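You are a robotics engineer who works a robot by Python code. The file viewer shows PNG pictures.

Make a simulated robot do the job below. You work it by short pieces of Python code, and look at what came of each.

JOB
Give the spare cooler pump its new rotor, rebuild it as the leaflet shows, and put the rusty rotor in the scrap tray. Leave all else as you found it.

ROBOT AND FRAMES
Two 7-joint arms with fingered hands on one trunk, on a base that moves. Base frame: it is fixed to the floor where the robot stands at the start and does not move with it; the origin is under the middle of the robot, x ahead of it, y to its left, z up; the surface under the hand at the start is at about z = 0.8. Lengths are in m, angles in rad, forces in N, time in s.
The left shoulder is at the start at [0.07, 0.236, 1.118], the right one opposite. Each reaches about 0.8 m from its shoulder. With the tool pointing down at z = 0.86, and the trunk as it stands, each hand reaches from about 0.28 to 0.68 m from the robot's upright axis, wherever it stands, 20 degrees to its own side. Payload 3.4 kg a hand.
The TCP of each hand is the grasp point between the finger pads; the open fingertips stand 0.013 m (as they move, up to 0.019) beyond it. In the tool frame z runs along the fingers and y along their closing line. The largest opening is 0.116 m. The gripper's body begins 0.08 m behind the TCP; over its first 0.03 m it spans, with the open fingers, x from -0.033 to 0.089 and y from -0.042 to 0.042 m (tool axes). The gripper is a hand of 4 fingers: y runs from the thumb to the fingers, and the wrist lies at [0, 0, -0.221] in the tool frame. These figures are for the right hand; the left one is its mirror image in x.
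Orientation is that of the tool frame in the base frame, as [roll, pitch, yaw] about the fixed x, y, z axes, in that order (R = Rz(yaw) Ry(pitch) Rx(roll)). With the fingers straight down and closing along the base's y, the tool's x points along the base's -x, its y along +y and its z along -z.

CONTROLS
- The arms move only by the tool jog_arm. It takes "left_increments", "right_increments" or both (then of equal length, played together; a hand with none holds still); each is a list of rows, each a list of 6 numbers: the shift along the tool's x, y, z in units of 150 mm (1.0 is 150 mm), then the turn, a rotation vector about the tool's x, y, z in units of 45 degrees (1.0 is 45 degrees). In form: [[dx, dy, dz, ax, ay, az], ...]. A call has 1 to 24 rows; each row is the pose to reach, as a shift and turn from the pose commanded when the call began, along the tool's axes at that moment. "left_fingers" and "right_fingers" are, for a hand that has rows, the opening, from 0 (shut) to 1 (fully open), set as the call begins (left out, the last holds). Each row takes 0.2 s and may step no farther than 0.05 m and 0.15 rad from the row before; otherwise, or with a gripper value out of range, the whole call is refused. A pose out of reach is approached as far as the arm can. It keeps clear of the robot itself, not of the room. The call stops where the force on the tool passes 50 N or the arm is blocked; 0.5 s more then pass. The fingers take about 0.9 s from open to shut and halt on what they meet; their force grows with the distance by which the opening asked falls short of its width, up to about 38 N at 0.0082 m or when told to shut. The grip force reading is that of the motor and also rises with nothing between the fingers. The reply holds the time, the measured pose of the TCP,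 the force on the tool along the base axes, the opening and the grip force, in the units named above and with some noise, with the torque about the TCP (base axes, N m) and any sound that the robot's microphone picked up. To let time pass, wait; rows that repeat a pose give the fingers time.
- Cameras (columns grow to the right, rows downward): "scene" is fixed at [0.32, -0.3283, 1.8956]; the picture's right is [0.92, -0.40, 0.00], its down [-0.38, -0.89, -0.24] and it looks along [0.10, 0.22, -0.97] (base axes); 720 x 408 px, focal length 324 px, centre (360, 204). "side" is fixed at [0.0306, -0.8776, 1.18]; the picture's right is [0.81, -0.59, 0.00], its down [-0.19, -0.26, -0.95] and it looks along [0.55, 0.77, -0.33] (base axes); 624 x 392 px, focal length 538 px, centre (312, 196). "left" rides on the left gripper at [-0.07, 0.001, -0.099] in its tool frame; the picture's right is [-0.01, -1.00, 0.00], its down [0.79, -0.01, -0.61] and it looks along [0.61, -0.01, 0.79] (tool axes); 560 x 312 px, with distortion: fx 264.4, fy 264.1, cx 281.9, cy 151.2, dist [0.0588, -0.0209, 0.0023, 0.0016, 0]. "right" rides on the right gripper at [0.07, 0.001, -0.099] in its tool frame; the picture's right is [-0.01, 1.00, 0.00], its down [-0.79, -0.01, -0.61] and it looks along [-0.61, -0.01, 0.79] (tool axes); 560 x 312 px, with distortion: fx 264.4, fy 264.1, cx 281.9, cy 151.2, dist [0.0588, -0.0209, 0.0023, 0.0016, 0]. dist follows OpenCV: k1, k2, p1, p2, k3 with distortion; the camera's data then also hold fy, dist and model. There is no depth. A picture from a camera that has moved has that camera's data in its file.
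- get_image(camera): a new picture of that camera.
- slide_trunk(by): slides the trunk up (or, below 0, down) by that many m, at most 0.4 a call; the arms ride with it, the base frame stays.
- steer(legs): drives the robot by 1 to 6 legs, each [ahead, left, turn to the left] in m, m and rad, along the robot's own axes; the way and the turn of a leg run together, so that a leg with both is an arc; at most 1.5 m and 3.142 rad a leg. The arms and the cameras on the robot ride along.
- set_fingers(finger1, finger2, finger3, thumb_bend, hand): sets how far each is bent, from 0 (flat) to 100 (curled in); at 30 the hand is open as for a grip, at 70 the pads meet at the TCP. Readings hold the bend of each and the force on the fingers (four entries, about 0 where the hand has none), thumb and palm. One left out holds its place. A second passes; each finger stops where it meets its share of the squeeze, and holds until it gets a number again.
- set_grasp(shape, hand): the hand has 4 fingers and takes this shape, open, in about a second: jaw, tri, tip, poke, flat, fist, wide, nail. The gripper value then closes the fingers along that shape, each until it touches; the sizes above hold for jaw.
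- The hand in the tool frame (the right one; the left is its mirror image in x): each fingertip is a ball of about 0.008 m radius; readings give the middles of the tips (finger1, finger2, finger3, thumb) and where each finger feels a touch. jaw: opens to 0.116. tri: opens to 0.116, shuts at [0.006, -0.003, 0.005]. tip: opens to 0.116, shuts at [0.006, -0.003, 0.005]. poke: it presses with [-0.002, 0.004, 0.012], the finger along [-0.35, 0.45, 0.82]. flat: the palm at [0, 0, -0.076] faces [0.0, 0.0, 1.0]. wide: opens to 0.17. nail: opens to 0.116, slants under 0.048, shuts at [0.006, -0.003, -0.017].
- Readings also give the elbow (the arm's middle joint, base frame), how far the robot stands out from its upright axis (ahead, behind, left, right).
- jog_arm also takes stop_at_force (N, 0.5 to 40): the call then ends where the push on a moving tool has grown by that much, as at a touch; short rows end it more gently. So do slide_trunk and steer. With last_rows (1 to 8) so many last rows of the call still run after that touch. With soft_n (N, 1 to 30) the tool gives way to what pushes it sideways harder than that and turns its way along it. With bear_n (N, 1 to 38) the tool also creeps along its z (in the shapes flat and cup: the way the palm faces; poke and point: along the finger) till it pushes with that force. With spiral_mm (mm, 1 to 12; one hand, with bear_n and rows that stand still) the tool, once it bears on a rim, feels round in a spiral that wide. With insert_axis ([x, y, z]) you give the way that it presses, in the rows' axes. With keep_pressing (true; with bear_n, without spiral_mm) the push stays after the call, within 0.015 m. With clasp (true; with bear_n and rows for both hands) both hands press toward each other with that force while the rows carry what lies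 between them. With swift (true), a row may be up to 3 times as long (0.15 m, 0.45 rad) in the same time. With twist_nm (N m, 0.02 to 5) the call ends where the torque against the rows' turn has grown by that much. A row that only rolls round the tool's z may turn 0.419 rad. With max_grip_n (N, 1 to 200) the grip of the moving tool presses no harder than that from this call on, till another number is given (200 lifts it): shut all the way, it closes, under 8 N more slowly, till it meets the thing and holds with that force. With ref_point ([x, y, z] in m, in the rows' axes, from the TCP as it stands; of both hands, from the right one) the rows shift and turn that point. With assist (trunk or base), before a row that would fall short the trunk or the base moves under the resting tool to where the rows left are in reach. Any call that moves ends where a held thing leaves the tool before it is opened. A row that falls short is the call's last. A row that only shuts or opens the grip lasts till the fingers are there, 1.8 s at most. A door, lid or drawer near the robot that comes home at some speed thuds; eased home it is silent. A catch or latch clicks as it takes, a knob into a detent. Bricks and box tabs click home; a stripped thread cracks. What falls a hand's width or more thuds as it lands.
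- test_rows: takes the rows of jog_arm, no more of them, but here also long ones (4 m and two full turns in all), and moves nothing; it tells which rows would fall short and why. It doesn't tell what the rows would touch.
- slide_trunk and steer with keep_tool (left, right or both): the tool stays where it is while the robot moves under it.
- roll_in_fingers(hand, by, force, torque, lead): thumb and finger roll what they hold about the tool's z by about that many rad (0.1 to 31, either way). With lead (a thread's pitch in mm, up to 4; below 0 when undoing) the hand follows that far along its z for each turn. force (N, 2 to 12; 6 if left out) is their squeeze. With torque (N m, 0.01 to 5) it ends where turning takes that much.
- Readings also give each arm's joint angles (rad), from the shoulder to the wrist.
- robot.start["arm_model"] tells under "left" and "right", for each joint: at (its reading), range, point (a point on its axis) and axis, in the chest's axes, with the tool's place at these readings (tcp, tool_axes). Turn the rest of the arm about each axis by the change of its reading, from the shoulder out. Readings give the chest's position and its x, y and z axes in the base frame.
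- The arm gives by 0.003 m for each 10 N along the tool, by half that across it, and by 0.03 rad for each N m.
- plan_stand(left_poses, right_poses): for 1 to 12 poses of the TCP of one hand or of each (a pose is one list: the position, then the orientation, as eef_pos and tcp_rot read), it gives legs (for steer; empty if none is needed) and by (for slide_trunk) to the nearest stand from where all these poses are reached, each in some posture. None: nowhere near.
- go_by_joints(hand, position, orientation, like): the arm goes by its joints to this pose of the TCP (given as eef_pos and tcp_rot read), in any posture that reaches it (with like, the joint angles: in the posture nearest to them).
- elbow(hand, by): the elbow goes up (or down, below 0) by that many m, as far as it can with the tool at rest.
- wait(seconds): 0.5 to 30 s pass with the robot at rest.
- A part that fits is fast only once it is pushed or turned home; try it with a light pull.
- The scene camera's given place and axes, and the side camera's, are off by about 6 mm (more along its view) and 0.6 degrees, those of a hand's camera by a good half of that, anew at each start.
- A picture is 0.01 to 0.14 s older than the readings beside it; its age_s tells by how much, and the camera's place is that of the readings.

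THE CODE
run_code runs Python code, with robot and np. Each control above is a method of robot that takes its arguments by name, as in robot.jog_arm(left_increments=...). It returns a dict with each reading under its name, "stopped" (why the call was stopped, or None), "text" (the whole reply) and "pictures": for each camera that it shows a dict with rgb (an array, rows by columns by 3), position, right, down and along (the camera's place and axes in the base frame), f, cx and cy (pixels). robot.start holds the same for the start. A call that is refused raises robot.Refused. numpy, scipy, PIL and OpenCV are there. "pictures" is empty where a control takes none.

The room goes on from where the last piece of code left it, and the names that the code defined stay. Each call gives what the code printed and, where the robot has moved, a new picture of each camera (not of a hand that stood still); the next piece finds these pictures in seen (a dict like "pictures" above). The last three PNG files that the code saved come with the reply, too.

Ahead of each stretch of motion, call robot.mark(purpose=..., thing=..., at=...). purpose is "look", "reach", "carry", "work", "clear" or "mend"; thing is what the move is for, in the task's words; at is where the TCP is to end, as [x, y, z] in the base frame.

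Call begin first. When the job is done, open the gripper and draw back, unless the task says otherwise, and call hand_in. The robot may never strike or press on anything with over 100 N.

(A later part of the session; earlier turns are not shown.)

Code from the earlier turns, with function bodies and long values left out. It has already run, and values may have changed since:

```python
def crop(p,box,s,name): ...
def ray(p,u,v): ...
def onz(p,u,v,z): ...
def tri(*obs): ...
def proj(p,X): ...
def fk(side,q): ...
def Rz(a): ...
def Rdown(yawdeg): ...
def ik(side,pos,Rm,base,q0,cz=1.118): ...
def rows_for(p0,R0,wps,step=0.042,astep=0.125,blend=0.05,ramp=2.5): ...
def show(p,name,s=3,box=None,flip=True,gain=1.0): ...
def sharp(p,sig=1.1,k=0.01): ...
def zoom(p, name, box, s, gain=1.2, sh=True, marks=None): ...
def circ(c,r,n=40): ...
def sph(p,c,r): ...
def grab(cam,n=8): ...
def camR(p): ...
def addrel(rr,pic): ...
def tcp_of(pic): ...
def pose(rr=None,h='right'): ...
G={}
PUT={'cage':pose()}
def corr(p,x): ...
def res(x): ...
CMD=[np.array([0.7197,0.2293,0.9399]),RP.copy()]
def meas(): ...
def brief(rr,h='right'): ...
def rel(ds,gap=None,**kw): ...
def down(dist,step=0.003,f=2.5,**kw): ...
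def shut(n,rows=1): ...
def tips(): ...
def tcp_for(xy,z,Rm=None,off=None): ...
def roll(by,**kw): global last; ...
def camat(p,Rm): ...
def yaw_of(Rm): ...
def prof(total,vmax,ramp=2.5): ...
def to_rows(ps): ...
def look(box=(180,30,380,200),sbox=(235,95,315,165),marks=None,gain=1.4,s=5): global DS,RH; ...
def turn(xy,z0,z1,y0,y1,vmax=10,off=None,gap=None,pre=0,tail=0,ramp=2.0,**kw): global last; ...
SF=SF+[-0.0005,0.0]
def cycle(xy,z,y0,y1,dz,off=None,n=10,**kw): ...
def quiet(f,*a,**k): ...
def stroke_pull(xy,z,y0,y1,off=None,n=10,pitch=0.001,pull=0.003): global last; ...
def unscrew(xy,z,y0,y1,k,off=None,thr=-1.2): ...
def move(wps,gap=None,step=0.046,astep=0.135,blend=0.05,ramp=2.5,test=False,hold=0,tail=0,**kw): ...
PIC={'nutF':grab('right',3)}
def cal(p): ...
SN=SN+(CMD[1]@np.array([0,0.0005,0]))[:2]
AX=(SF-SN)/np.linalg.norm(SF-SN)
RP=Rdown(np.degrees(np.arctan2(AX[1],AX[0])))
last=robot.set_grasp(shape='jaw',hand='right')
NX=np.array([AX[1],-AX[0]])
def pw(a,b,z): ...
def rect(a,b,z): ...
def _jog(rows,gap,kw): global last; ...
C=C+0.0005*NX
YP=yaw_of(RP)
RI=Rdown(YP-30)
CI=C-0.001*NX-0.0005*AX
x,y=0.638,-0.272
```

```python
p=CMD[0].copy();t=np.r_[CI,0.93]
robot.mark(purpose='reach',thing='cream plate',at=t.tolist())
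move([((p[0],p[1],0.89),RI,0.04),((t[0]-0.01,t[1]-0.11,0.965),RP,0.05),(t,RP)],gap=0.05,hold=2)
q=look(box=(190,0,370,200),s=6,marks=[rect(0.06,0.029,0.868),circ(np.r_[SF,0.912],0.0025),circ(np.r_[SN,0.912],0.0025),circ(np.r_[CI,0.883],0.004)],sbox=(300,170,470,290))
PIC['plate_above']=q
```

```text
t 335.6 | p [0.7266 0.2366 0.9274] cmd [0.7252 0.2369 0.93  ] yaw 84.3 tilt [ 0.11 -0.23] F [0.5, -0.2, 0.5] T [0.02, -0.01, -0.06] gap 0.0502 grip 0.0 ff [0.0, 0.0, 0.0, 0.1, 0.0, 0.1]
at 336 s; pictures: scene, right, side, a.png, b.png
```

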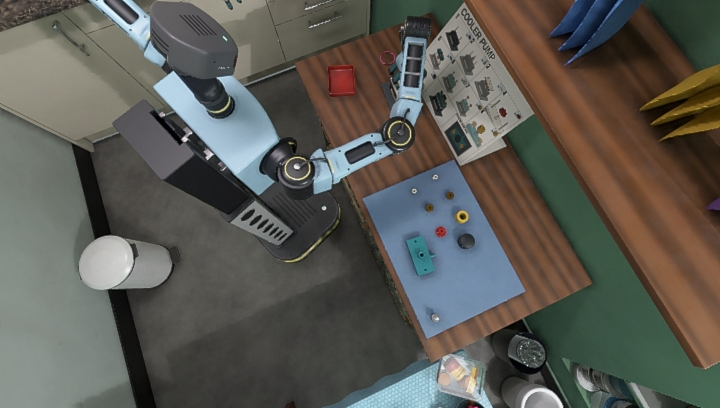

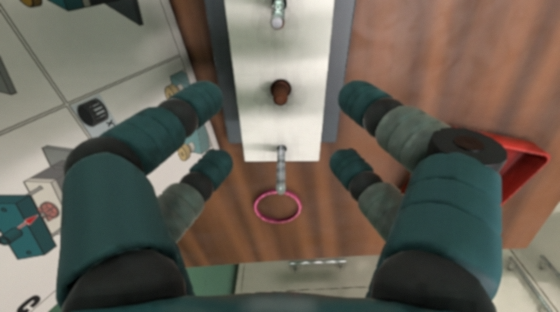

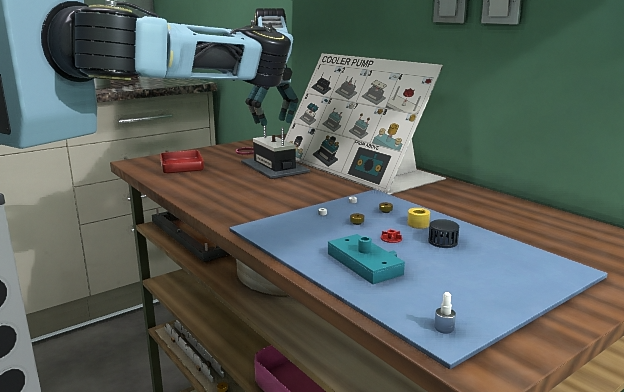

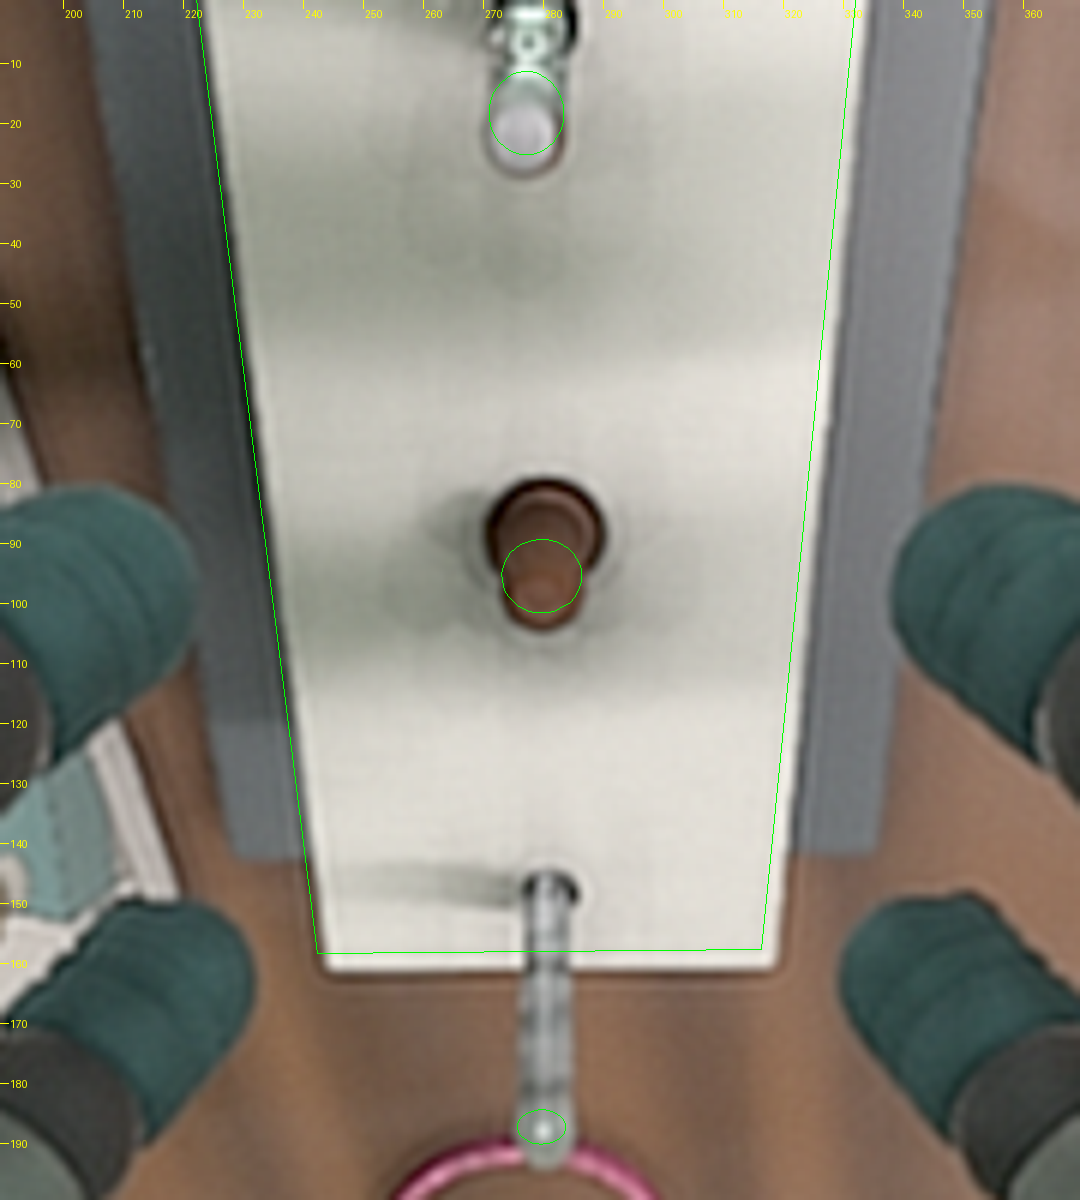

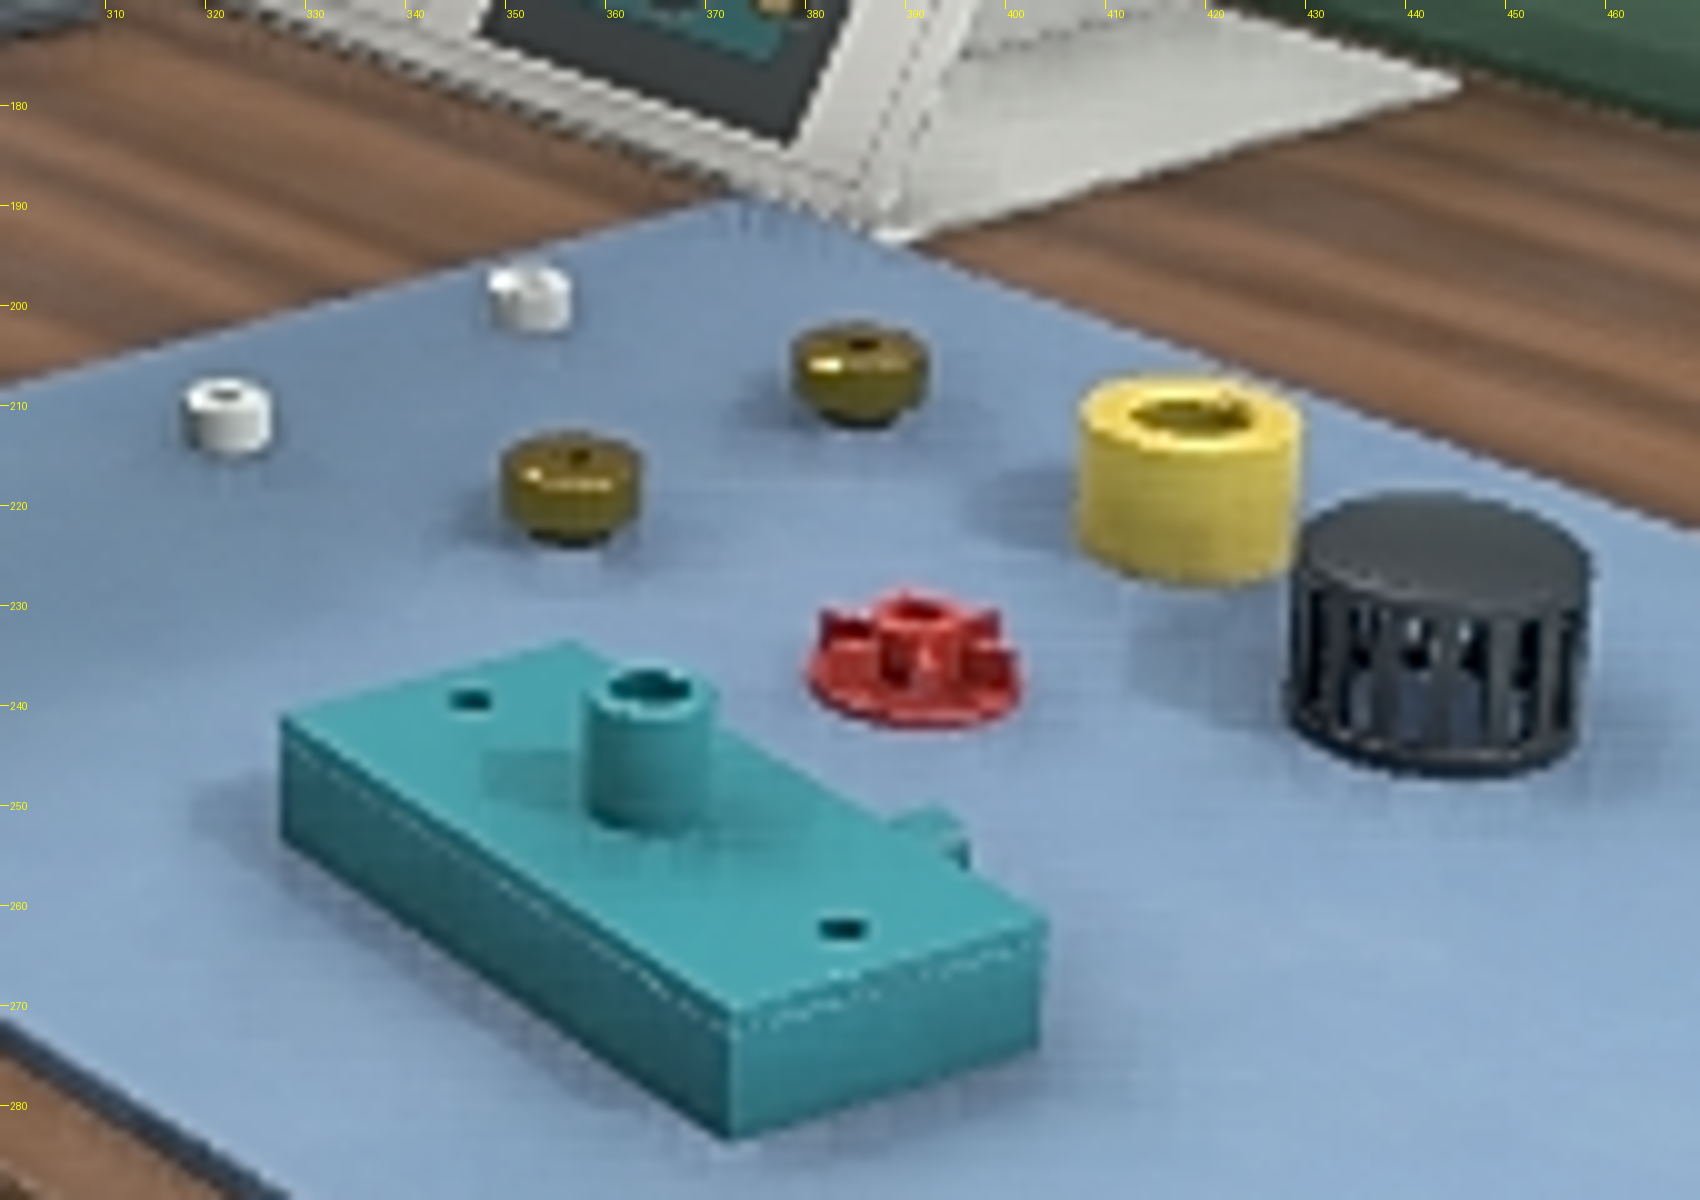

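```python
CMD[0][2]-=0.0017
t=np.r_[CI+0.0009*AX,0.8715]
move([(t,RP)],gap=0.074,step=0.018,ramp=2)
shut(11,2);print(tips())
G['plate']=(CMD[0].copy(),tips(),grab('right',3),CMD[1].copy())
robot.mark(purpose='carry',thing='cream plate',at=[0.53,-0.165,0.82])
rel([(0,0,z) for z in (0.003,0.006,0.010,0.014)],stop_at_force=7);print(tips())
q=look(box=(140,0,420,260),s=4,sbox=(235,85,325,175))
```

```text
t 337.2 | p [0.7258 0.238  0.8726] cmd [0.7253 0.2378 0.8715] yaw 84.3 tilt [ 0.09 -0.26] F [0.3, 1.0, -0.6] T [0.0, -0.02, -0.02] gap 0.0737 grip 0.0 ff [0.1, 0.0, 0.1, 0.0, 0.0, 0.1]
t 338.7 | p [0.7255 0.2376 0.8714] cmd [0.7253 0.2378 0.8715] yaw 84.3 tilt [ 0.05 -0.22] F [0.5, 0.3, -0.2] T [0.01, -0.01, 0.0] gap 0.0526 grip 11.1 ff [9.5, 9.7, 9.8, 0.1, 10.1, 0.1]
   > right_mean force: [0.33, 0.07, 0.02]
   > right_touch: [[0.0185, 0.0283, 0.0042], [-0.0195, 0.0292, 0.0055], [-0.019, -0.0291, 0.0044], [0.0198, -0.0292, 0.004]]
[[ 0.0193  0.0338  0.0037]
 [-0.0193  0.0349  0.0051]
 [-0.019  -0.0339  0.0047]
 [ 0.0197 -0.0333  0.004 ]]
t 340.0 | p [0.7249 0.2389 0.8855] cmd [0.7253 0.2378 0.8855] yaw 84.3 tilt [ 0.09 -0.2 ] F [0.1, -0.7, -0.5] T [-0.02, -0.01, 0.0] gap 0.0526 grip 11.0 ff [9.9, 9.9, 9.8, 0.0, 10.3, 0.0]
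   > right_touch: [[0.0196, 0.0298, 0.0039], [-0.0186, 0.0294, 0.0045], [-0.0191, -0.0284, 0.0051], [0.0189, -0.0284, 0.0043]]
[[ 0.0193  0.0338  0.0037]
 [-0.0193  0.0349  0.0051]
 [-0.019  -0.0339  0.0047]
 [ 0.0197 -0.0333  0.004 ]]
at 340 s; pictures: scene, right, side, a.png, b.png
```

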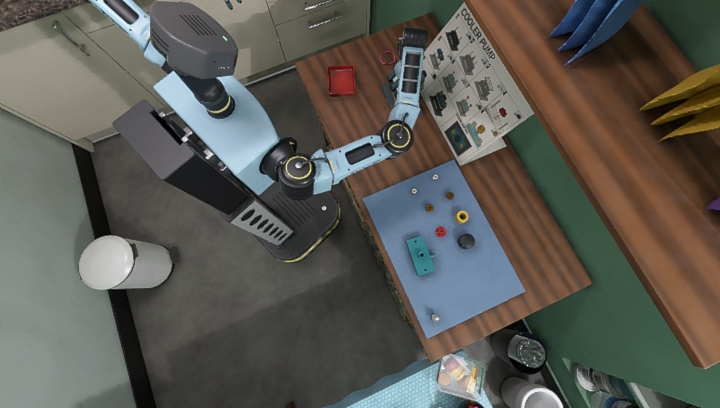

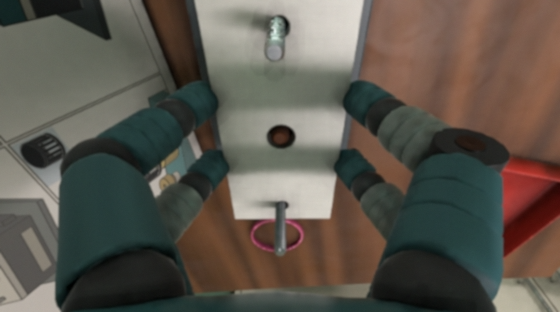

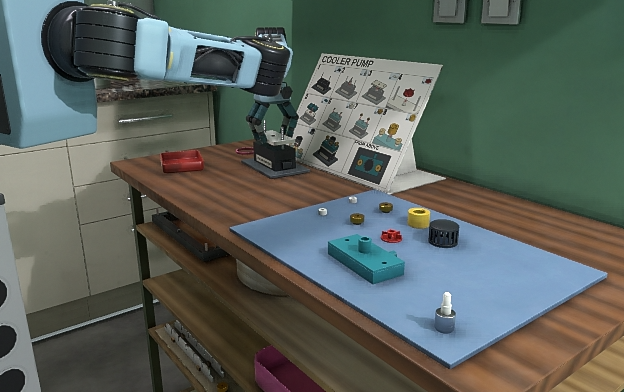

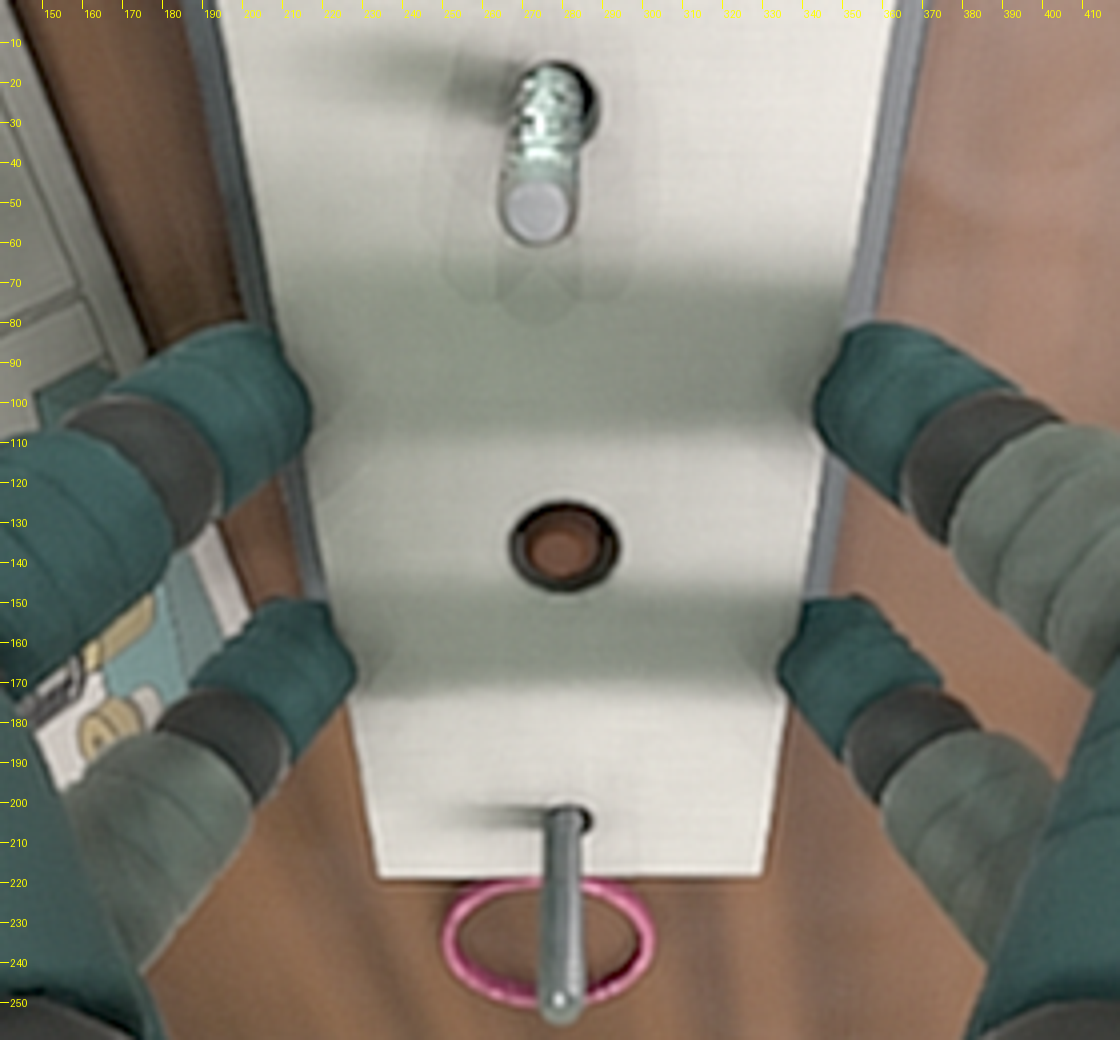

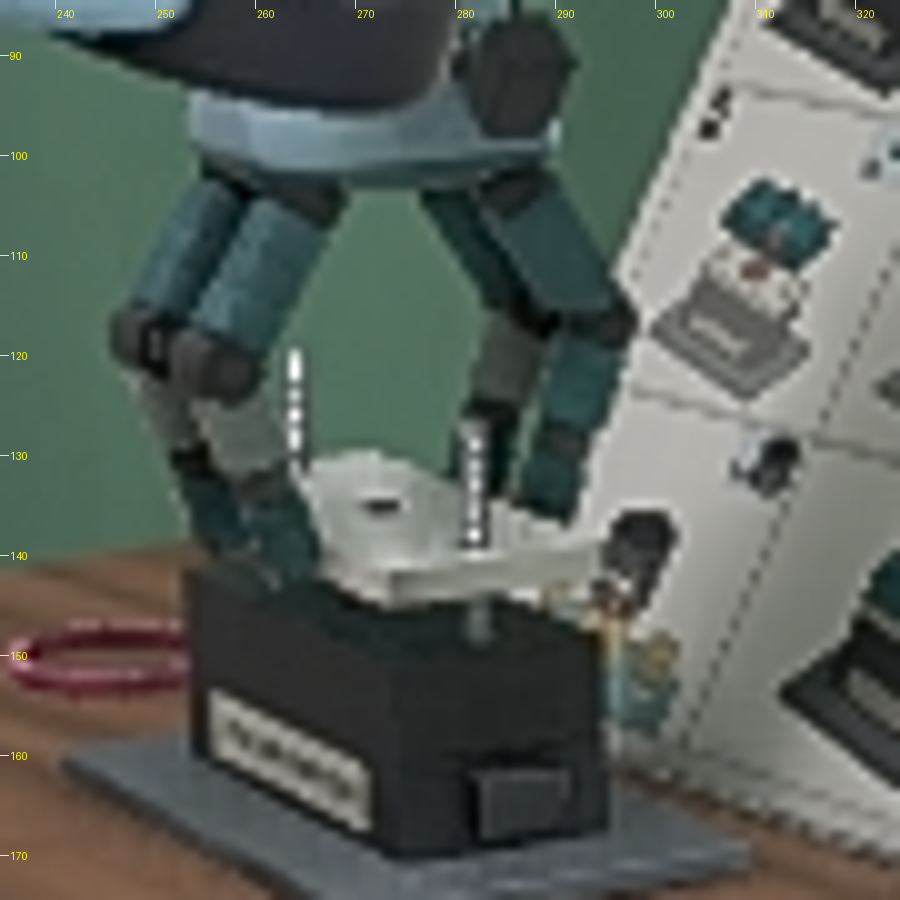

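```python
PIC['plate_hold']=RH
d=0.0007*NX
rel([(d[0],d[1],z) for z in (0.004,0.011,0.018,0.025,0.032,0.039,0.045)],stop_at_force=5)
G['plate_top']=(CMD[0].copy(),CMD[1].copy());PIC['plate_top']=grab('right',4);zoom(PIC['plate_top'],'c.png',(140,0,420,260),4)
x,y=0.535,-0.165
p=CMD[0].copy();w=[((p[0],p[1],0.955),RP,0.012),((x,y,0.91),RP,0.06),((x,y,0.826),RP)]
move(w,test=True)
if not last['stopped']:
    move(w,step=0.042)
    down(0.012,0.002,2.0)
    PUT['plate']=(CMD[0].copy(),tips(),CMD[1].copy());PIC['plate']=grab('right',3)
q=look(box=(140,0,420,260),s=4,sbox=(235,105,325,185))
```

```text
t 342.2 | p [0.7273 0.2378 0.9302] cmd [0.726  0.2378 0.9305] yaw 84.3 tilt [ 0.09 -0.25] F [0.3, -0.2, -0.8] T [0.04, 0.01, 0.02] gap 0.0526 grip 10.3 ff [9.9, 9.9, 9.7, 0.0, 10.1, 0.0]
   > right_touch: [[0.0188, 0.0287, 0.0043], [-0.0183, 0.0287, 0.0052], [-0.0192, -0.0288, 0.0051], [0.0193, -0.0289, 0.0037]]
14 every row is in reach
right fingertips at the last pose, as now bent (base frame): [[0.501, -0.181, 0.823], [0.504, -0.143, 0.822], [0.573, -0.149, 0.822], [0.569, -0.187, 0.823]]
t 345.8 | p [ 0.537  -0.1672  0.8264] cmd [ 0.535 -0.165  0.826] yaw 84.3 tilt [-0.03 -0.21] F [1.3, 0.7, -1.2] T [0.0, 0.03, 0.0] gap 0.0525 grip 11.2 ff [9.5, 9.7, 9.5, 0.0, 9.8, 0.1]
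   > right_touch: [[0.0193, 0.029, 0.0043], [-0.0188, 0.0286, 0.0052], [-0.0186, -0.0292, 0.0051], [0.0184, -0.0288, 0.0044]]
t 347.3 | p [ 0.5368 -0.1655  0.8215] cmd [ 0.535 -0.165  0.822] yaw 84.3 tilt [ 0.03 -0.14] F [-0.2, 1.0, 0.2] T [0.05, 0.03, -0.01] gap 0.0523 grip 10.9 ff [9.6, 10.9, 10.3, 0.0, 10.2, 0.0]
   > right_touch: [[0.0184, 0.0283, 0.0041], [-0.019, 0.0291, 0.005], [-0.0194, -0.0286, 0.005], [0.0196, -0.0286, 0.0049]]
   > stopped in row 5 (right hand): the force on the tool changed by as much as was asked; the commanded pose now lies on the row's line, as far along as the tool got
at 347 s; pictures: scene, right, side, c.png, a.png, b.png
```

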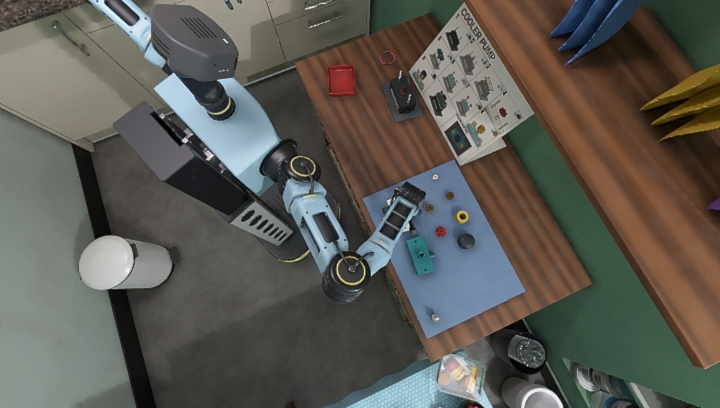

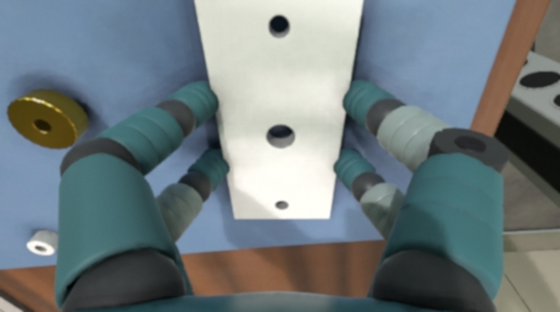

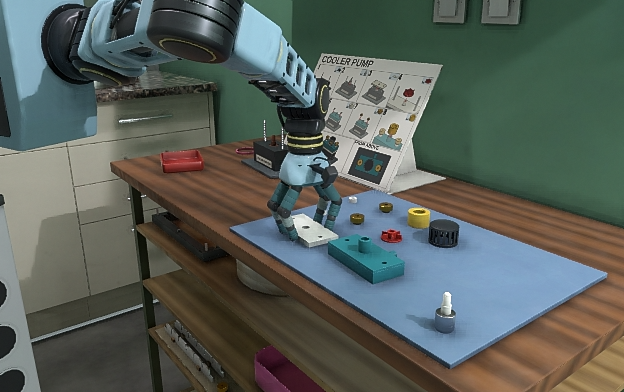

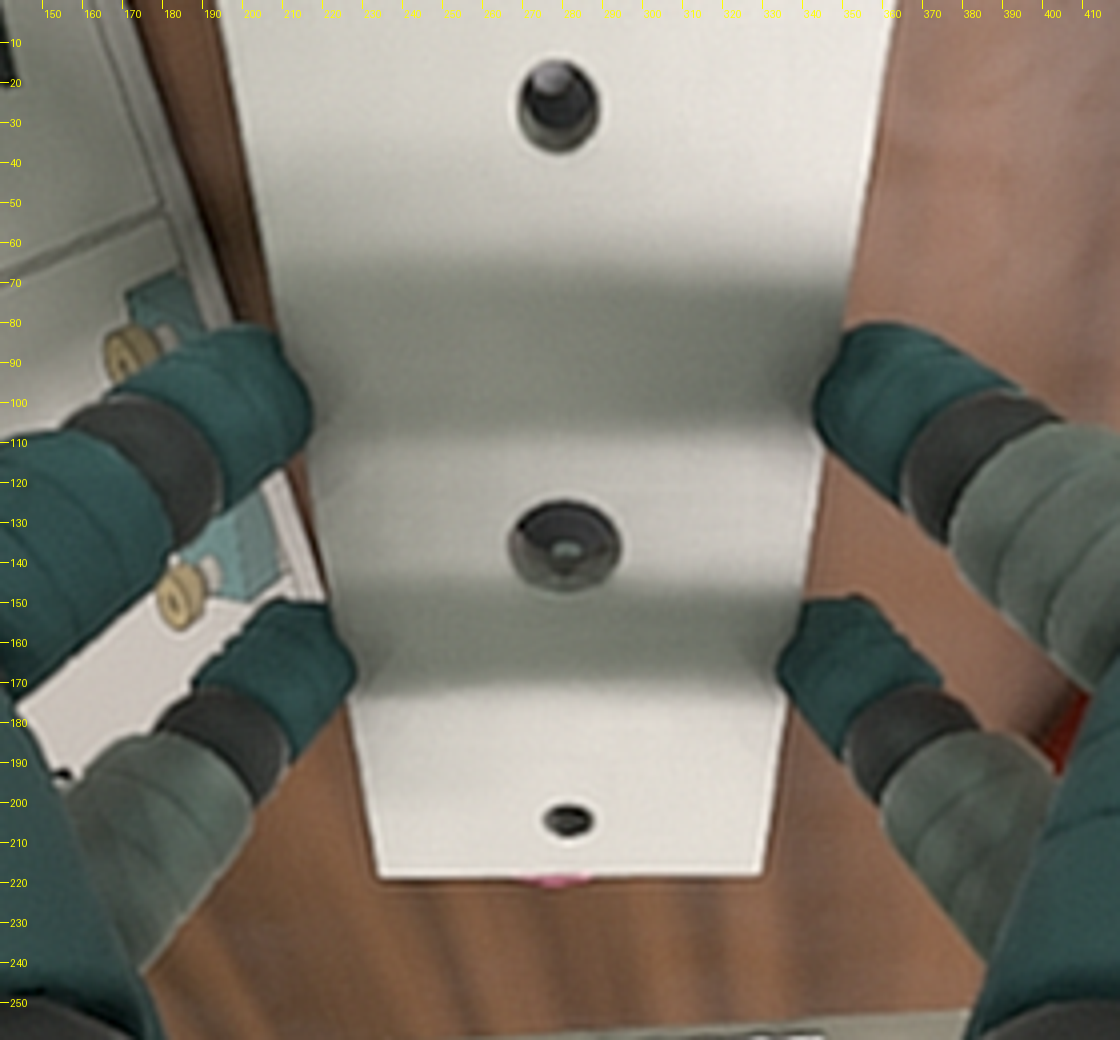

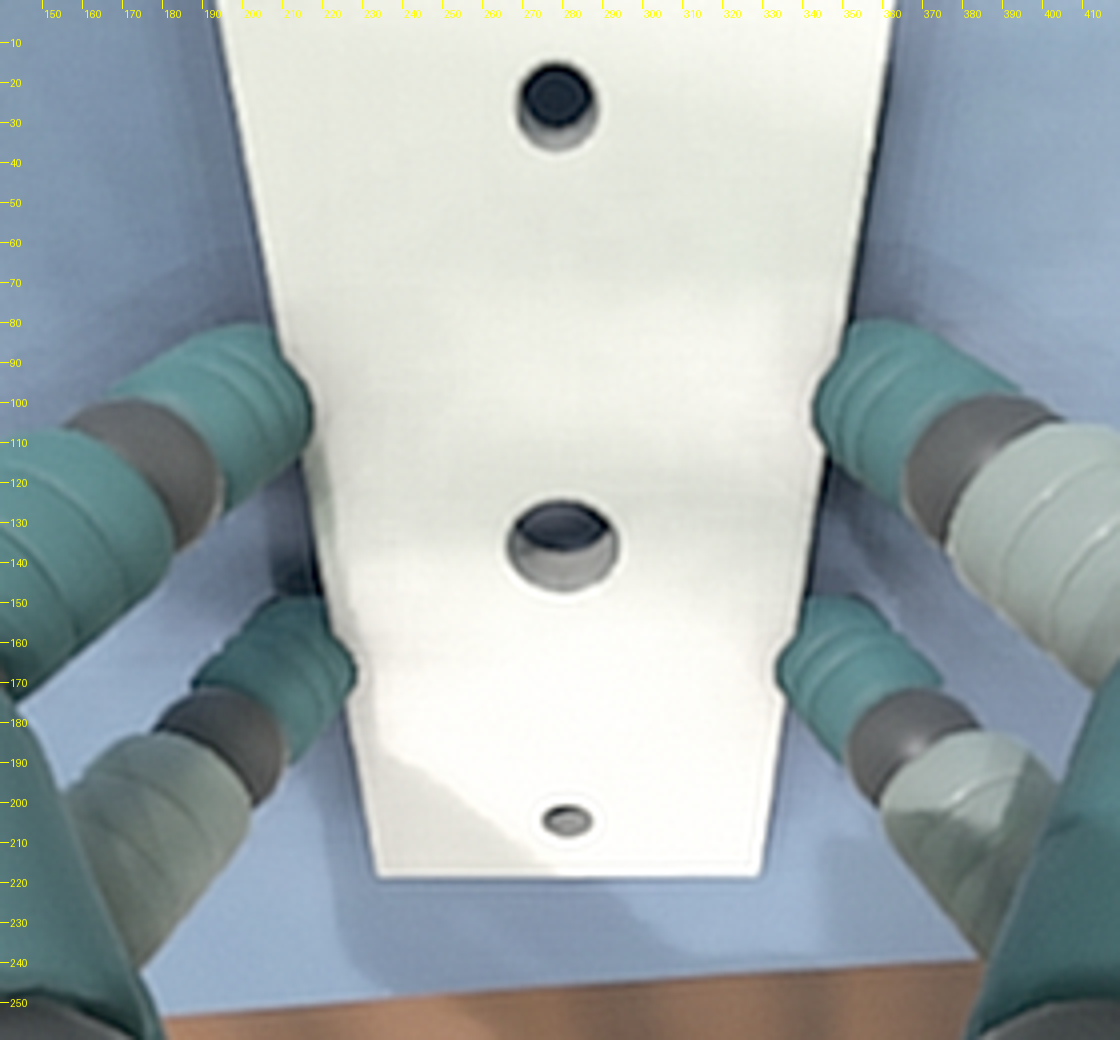

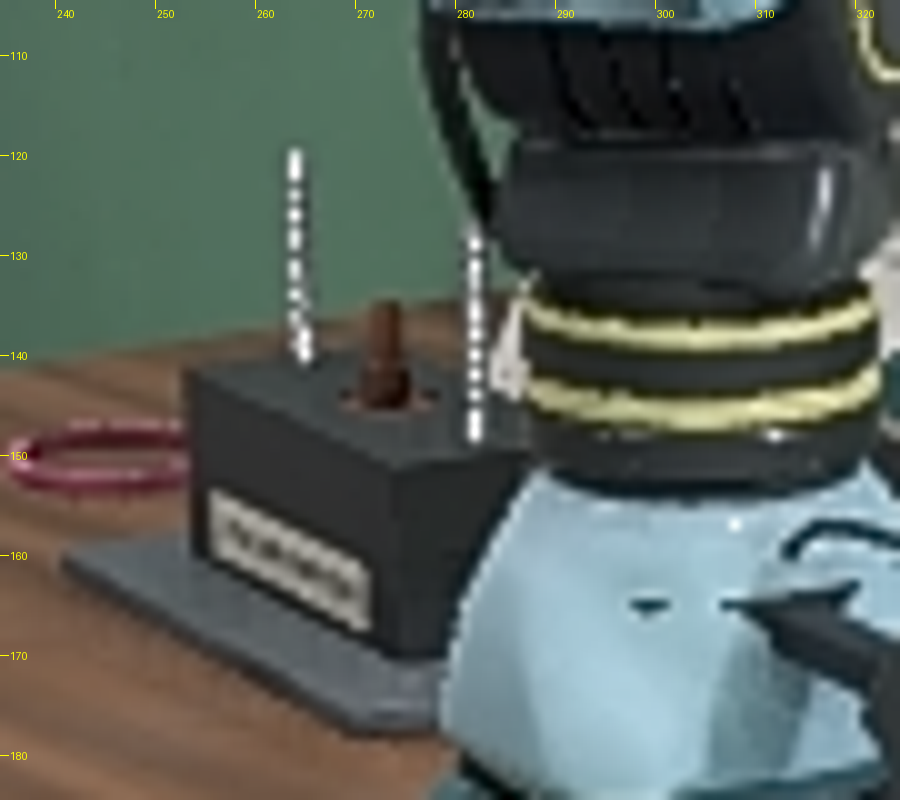

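```python
RR=Rdown(YP-66)
CRo=CI+0.0009*AX+0.0003*NX
p=CMD[0].copy();t=tcp_for(CRo,0.934,RR)
robot.mark(purpose='reach',thing='rusty rotor',at=t.tolist())
move([((p[0],p[1],0.89),RP,0.04),((t[0]-0.03,t[1]-0.10,0.965),Rdown(YP-60),0.05),(t,RR)],gap=0.074,hold=2)
q=look(box=(190,0,370,160),s=6,marks=[circ(np.r_[SF,0.912],0.0025),circ(np.r_[SN,0.912],0.0025),circ(np.r_[CRo,0.884],0.004),circ(np.r_[CRo,0.860],0.011)],sbox=(235,95,395,265))
PIC['rot_above']=q
```

```text
t 352.0 | p [0.7432 0.2444 0.9337] cmd [0.7436 0.2437 0.934 ] yaw 18.3 tilt [ 0.29 -0.29] F [0.4, -0.5, 0.0] T [0.02, 0.06, 0.03] gap 0.0749 grip 0.0 ff [0.0, 0.1, 0.1, 0.0, 0.0, 0.0]
at 352 s; pictures: scene, right, side, a.png, b.png
```

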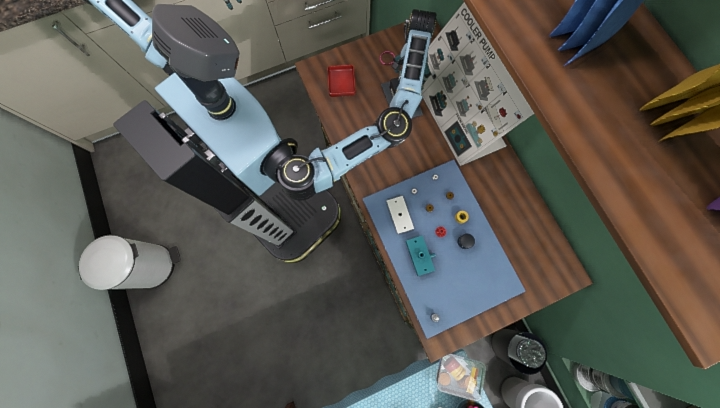

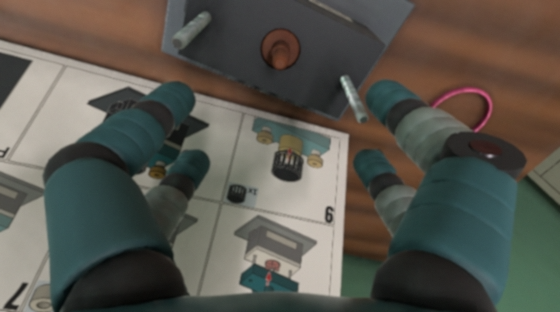

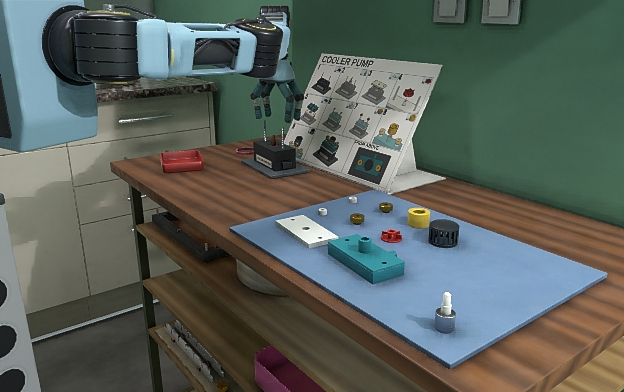

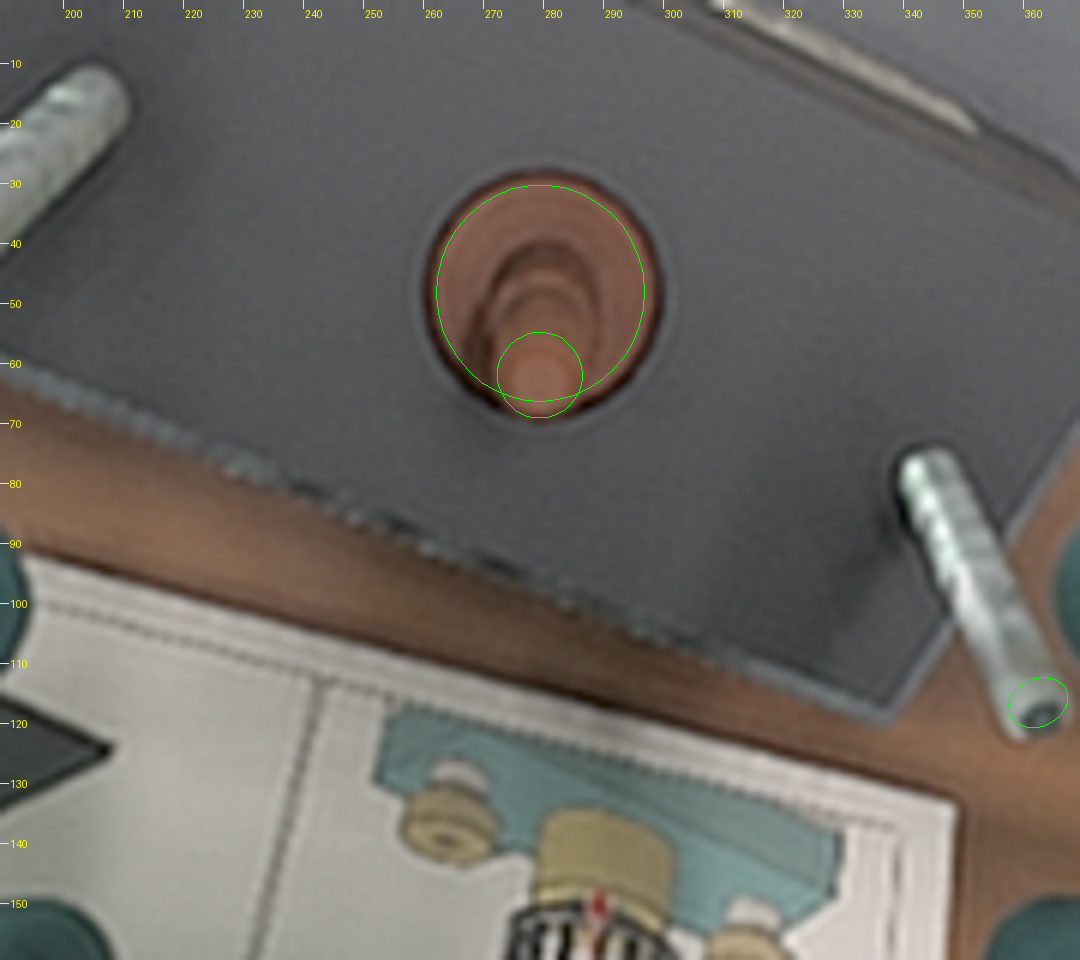

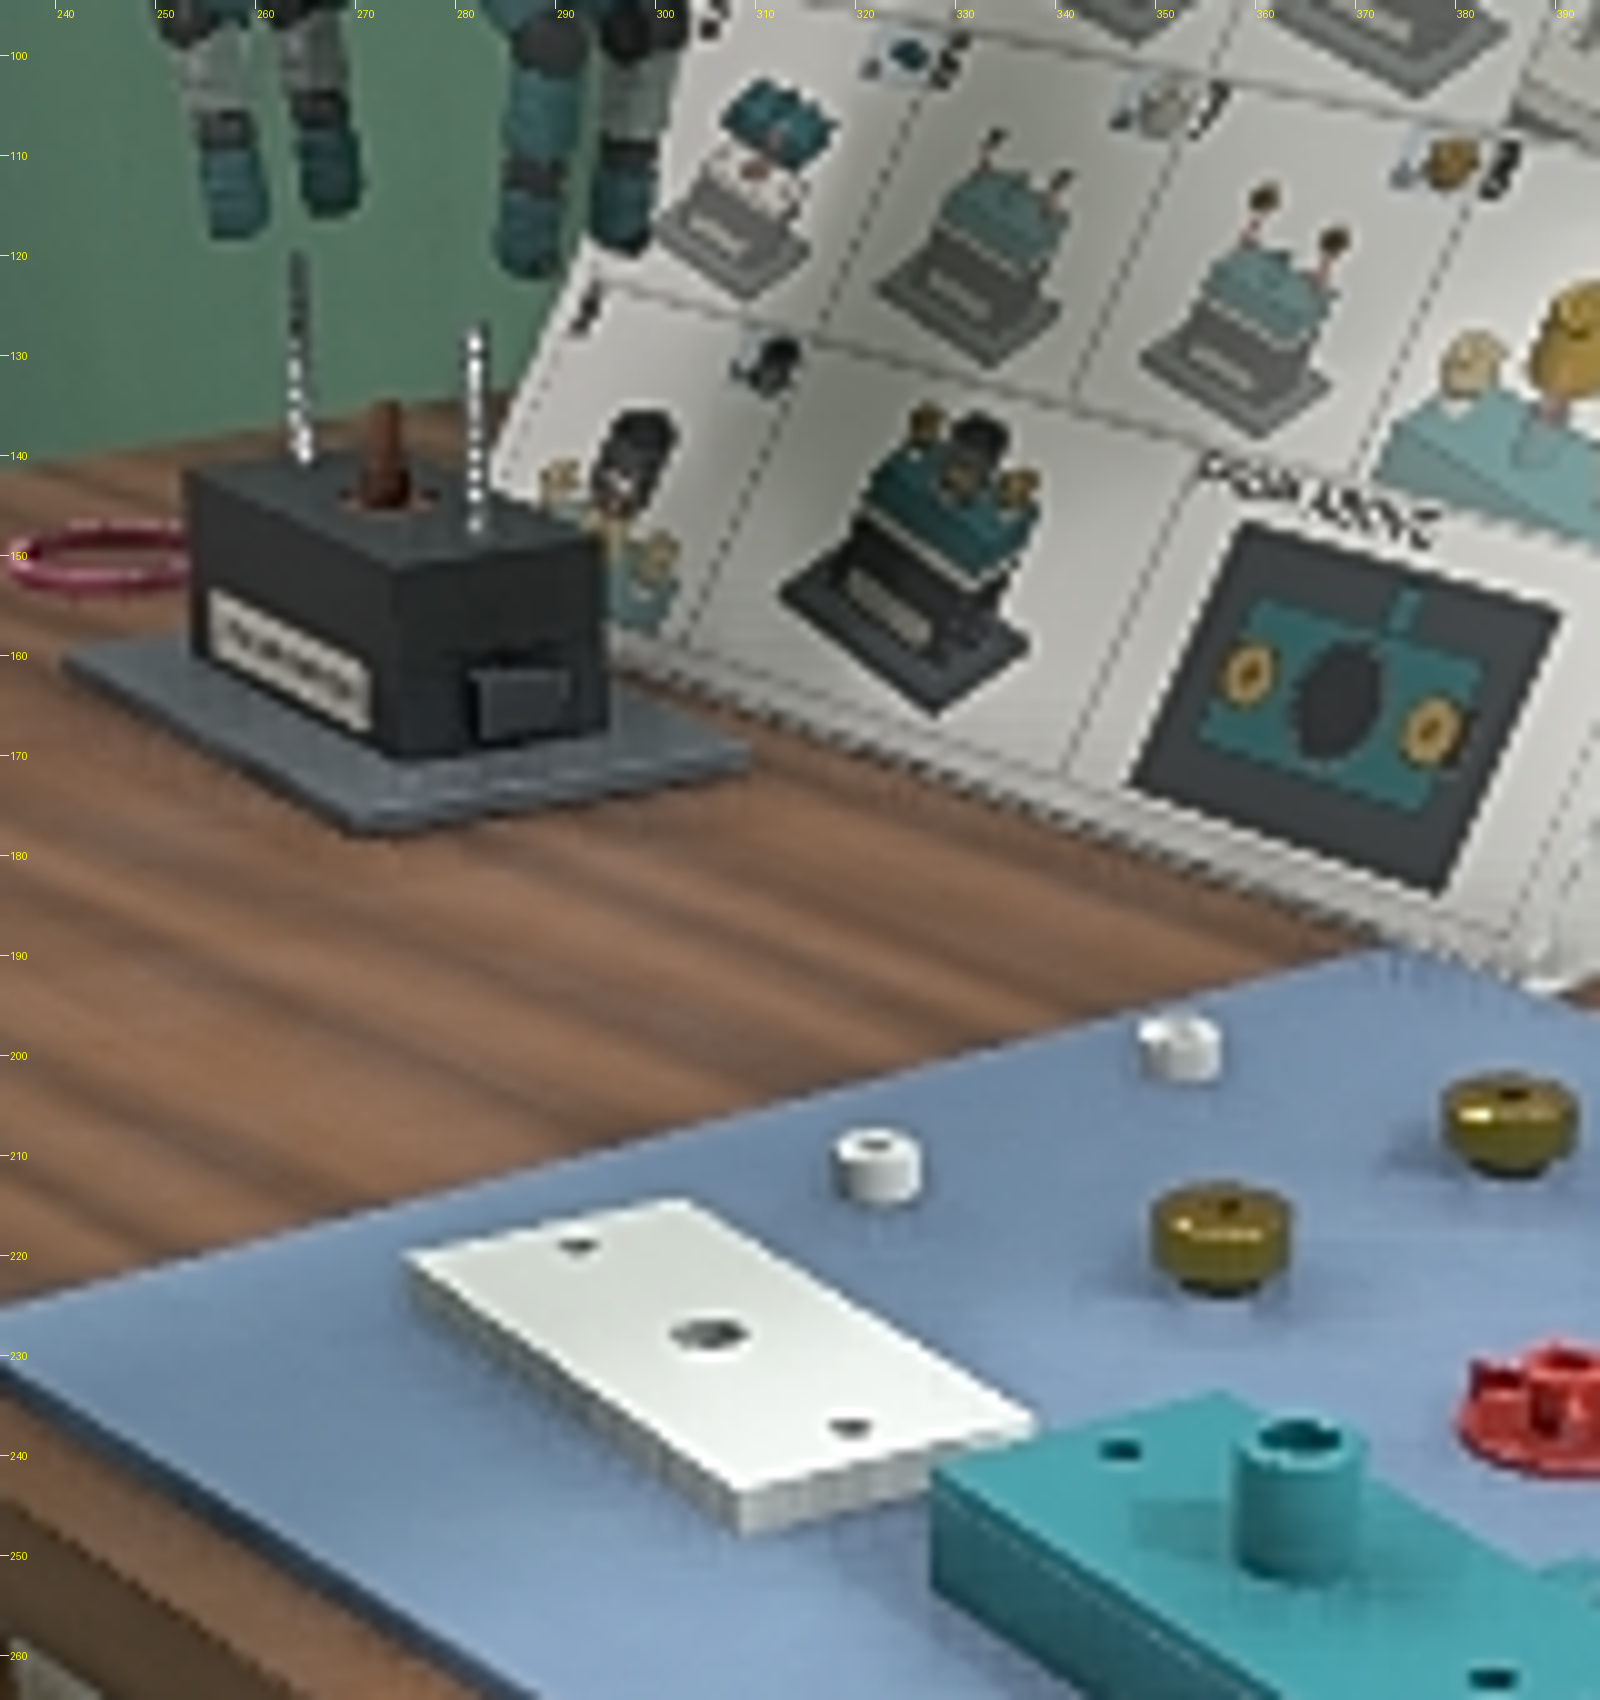

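```python
CRo=CRo+(CMD[1]@np.array([0.0002,0.0002,0]))[:2]
move([(tcp_for(CRo,0.8815,RR),RR)],gap=0.022,step=0.01,ramp=1.5,stop_at_force=4)
if not last['stopped']:
    PIC['rot_open']=grab('right',4)
    shut(12,2);print(tips())
    G['rot']=(CMD[0].copy(),tips(),grab('right',3),CMD[1].copy())
    robot.mark(purpose='carry',thing='rusty rotor',at=[0.56,0.39,0.85])
    rel([(0,0,z) for z in (0.003,0.007,0.012,0.018,0.024,0.030)],stop_at_force=8);print(tips())
q=look(box=(190,20,370,180),s=6,sbox=(235,85,325,175),marks=[circ(np.r_[CRo,0.860],0.0127)])
```

```text
t 354.6 | p [0.7439 0.244  0.8814] cmd [0.7434 0.2438 0.8815] yaw 18.3 tilt [ 0.4  -0.24] F [0.3, 0.4, -1.0] T [-0.02, 0.0, -0.01] gap 0.0223 grip 0.0 ff [0.0, 0.0, 0.1, 0.0, 0.1, 0.0]
t 356.4 | p [0.7439 0.2438 0.8814] cmd [0.7434 0.2438 0.8815] yaw 18.4 tilt [ 0.41 -0.22] F [-1.0, 0.5, -0.5] T [0.03, -0.02, -0.01] gap 0.0024 grip 5.7 ff [6.8, 0.0, 0.1, 0.0, 6.7, 0.0]
   > right_mean force: [-0.05, -0.07, 0.26]
   > right_touch: [[0.0188, 0.0048, 0.0046], -, -, [0.0192, -0.0049, 0.0052]]
[[ 0.0185  0.0102  0.0055]
 [-0.0192  0.0061  0.003 ]
 [-0.0192 -0.0058  0.0041]
 [ 0.0191 -0.0102  0.0037]]
t 358.1 | p [0.7445 0.2442 0.9108] cmd [0.7434 0.2438 0.9115] yaw 18.4 tilt [ 0.41 -0.19] F [-0.9, 0.5, -0.9] T [-0.01, -0.02, 0.0] gap 0.0016 grip 5.6 ff [6.4, 0.1, 0.0, 0.0, 6.5, 0.0]
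   > right_touch: [[0.0192, 0.004, 0.0055], -, -, [0.0185, -0.005, 0.0052]]
[[ 0.0185  0.0102  0.0055]
 [-0.0192  0.0061  0.003 ]
 [-0.0192 -0.0058  0.0041]
 [ 0.0184 -0.0113  0.0058]]
at 358 s; pictures: scene, right, side, a.png, b.png
```

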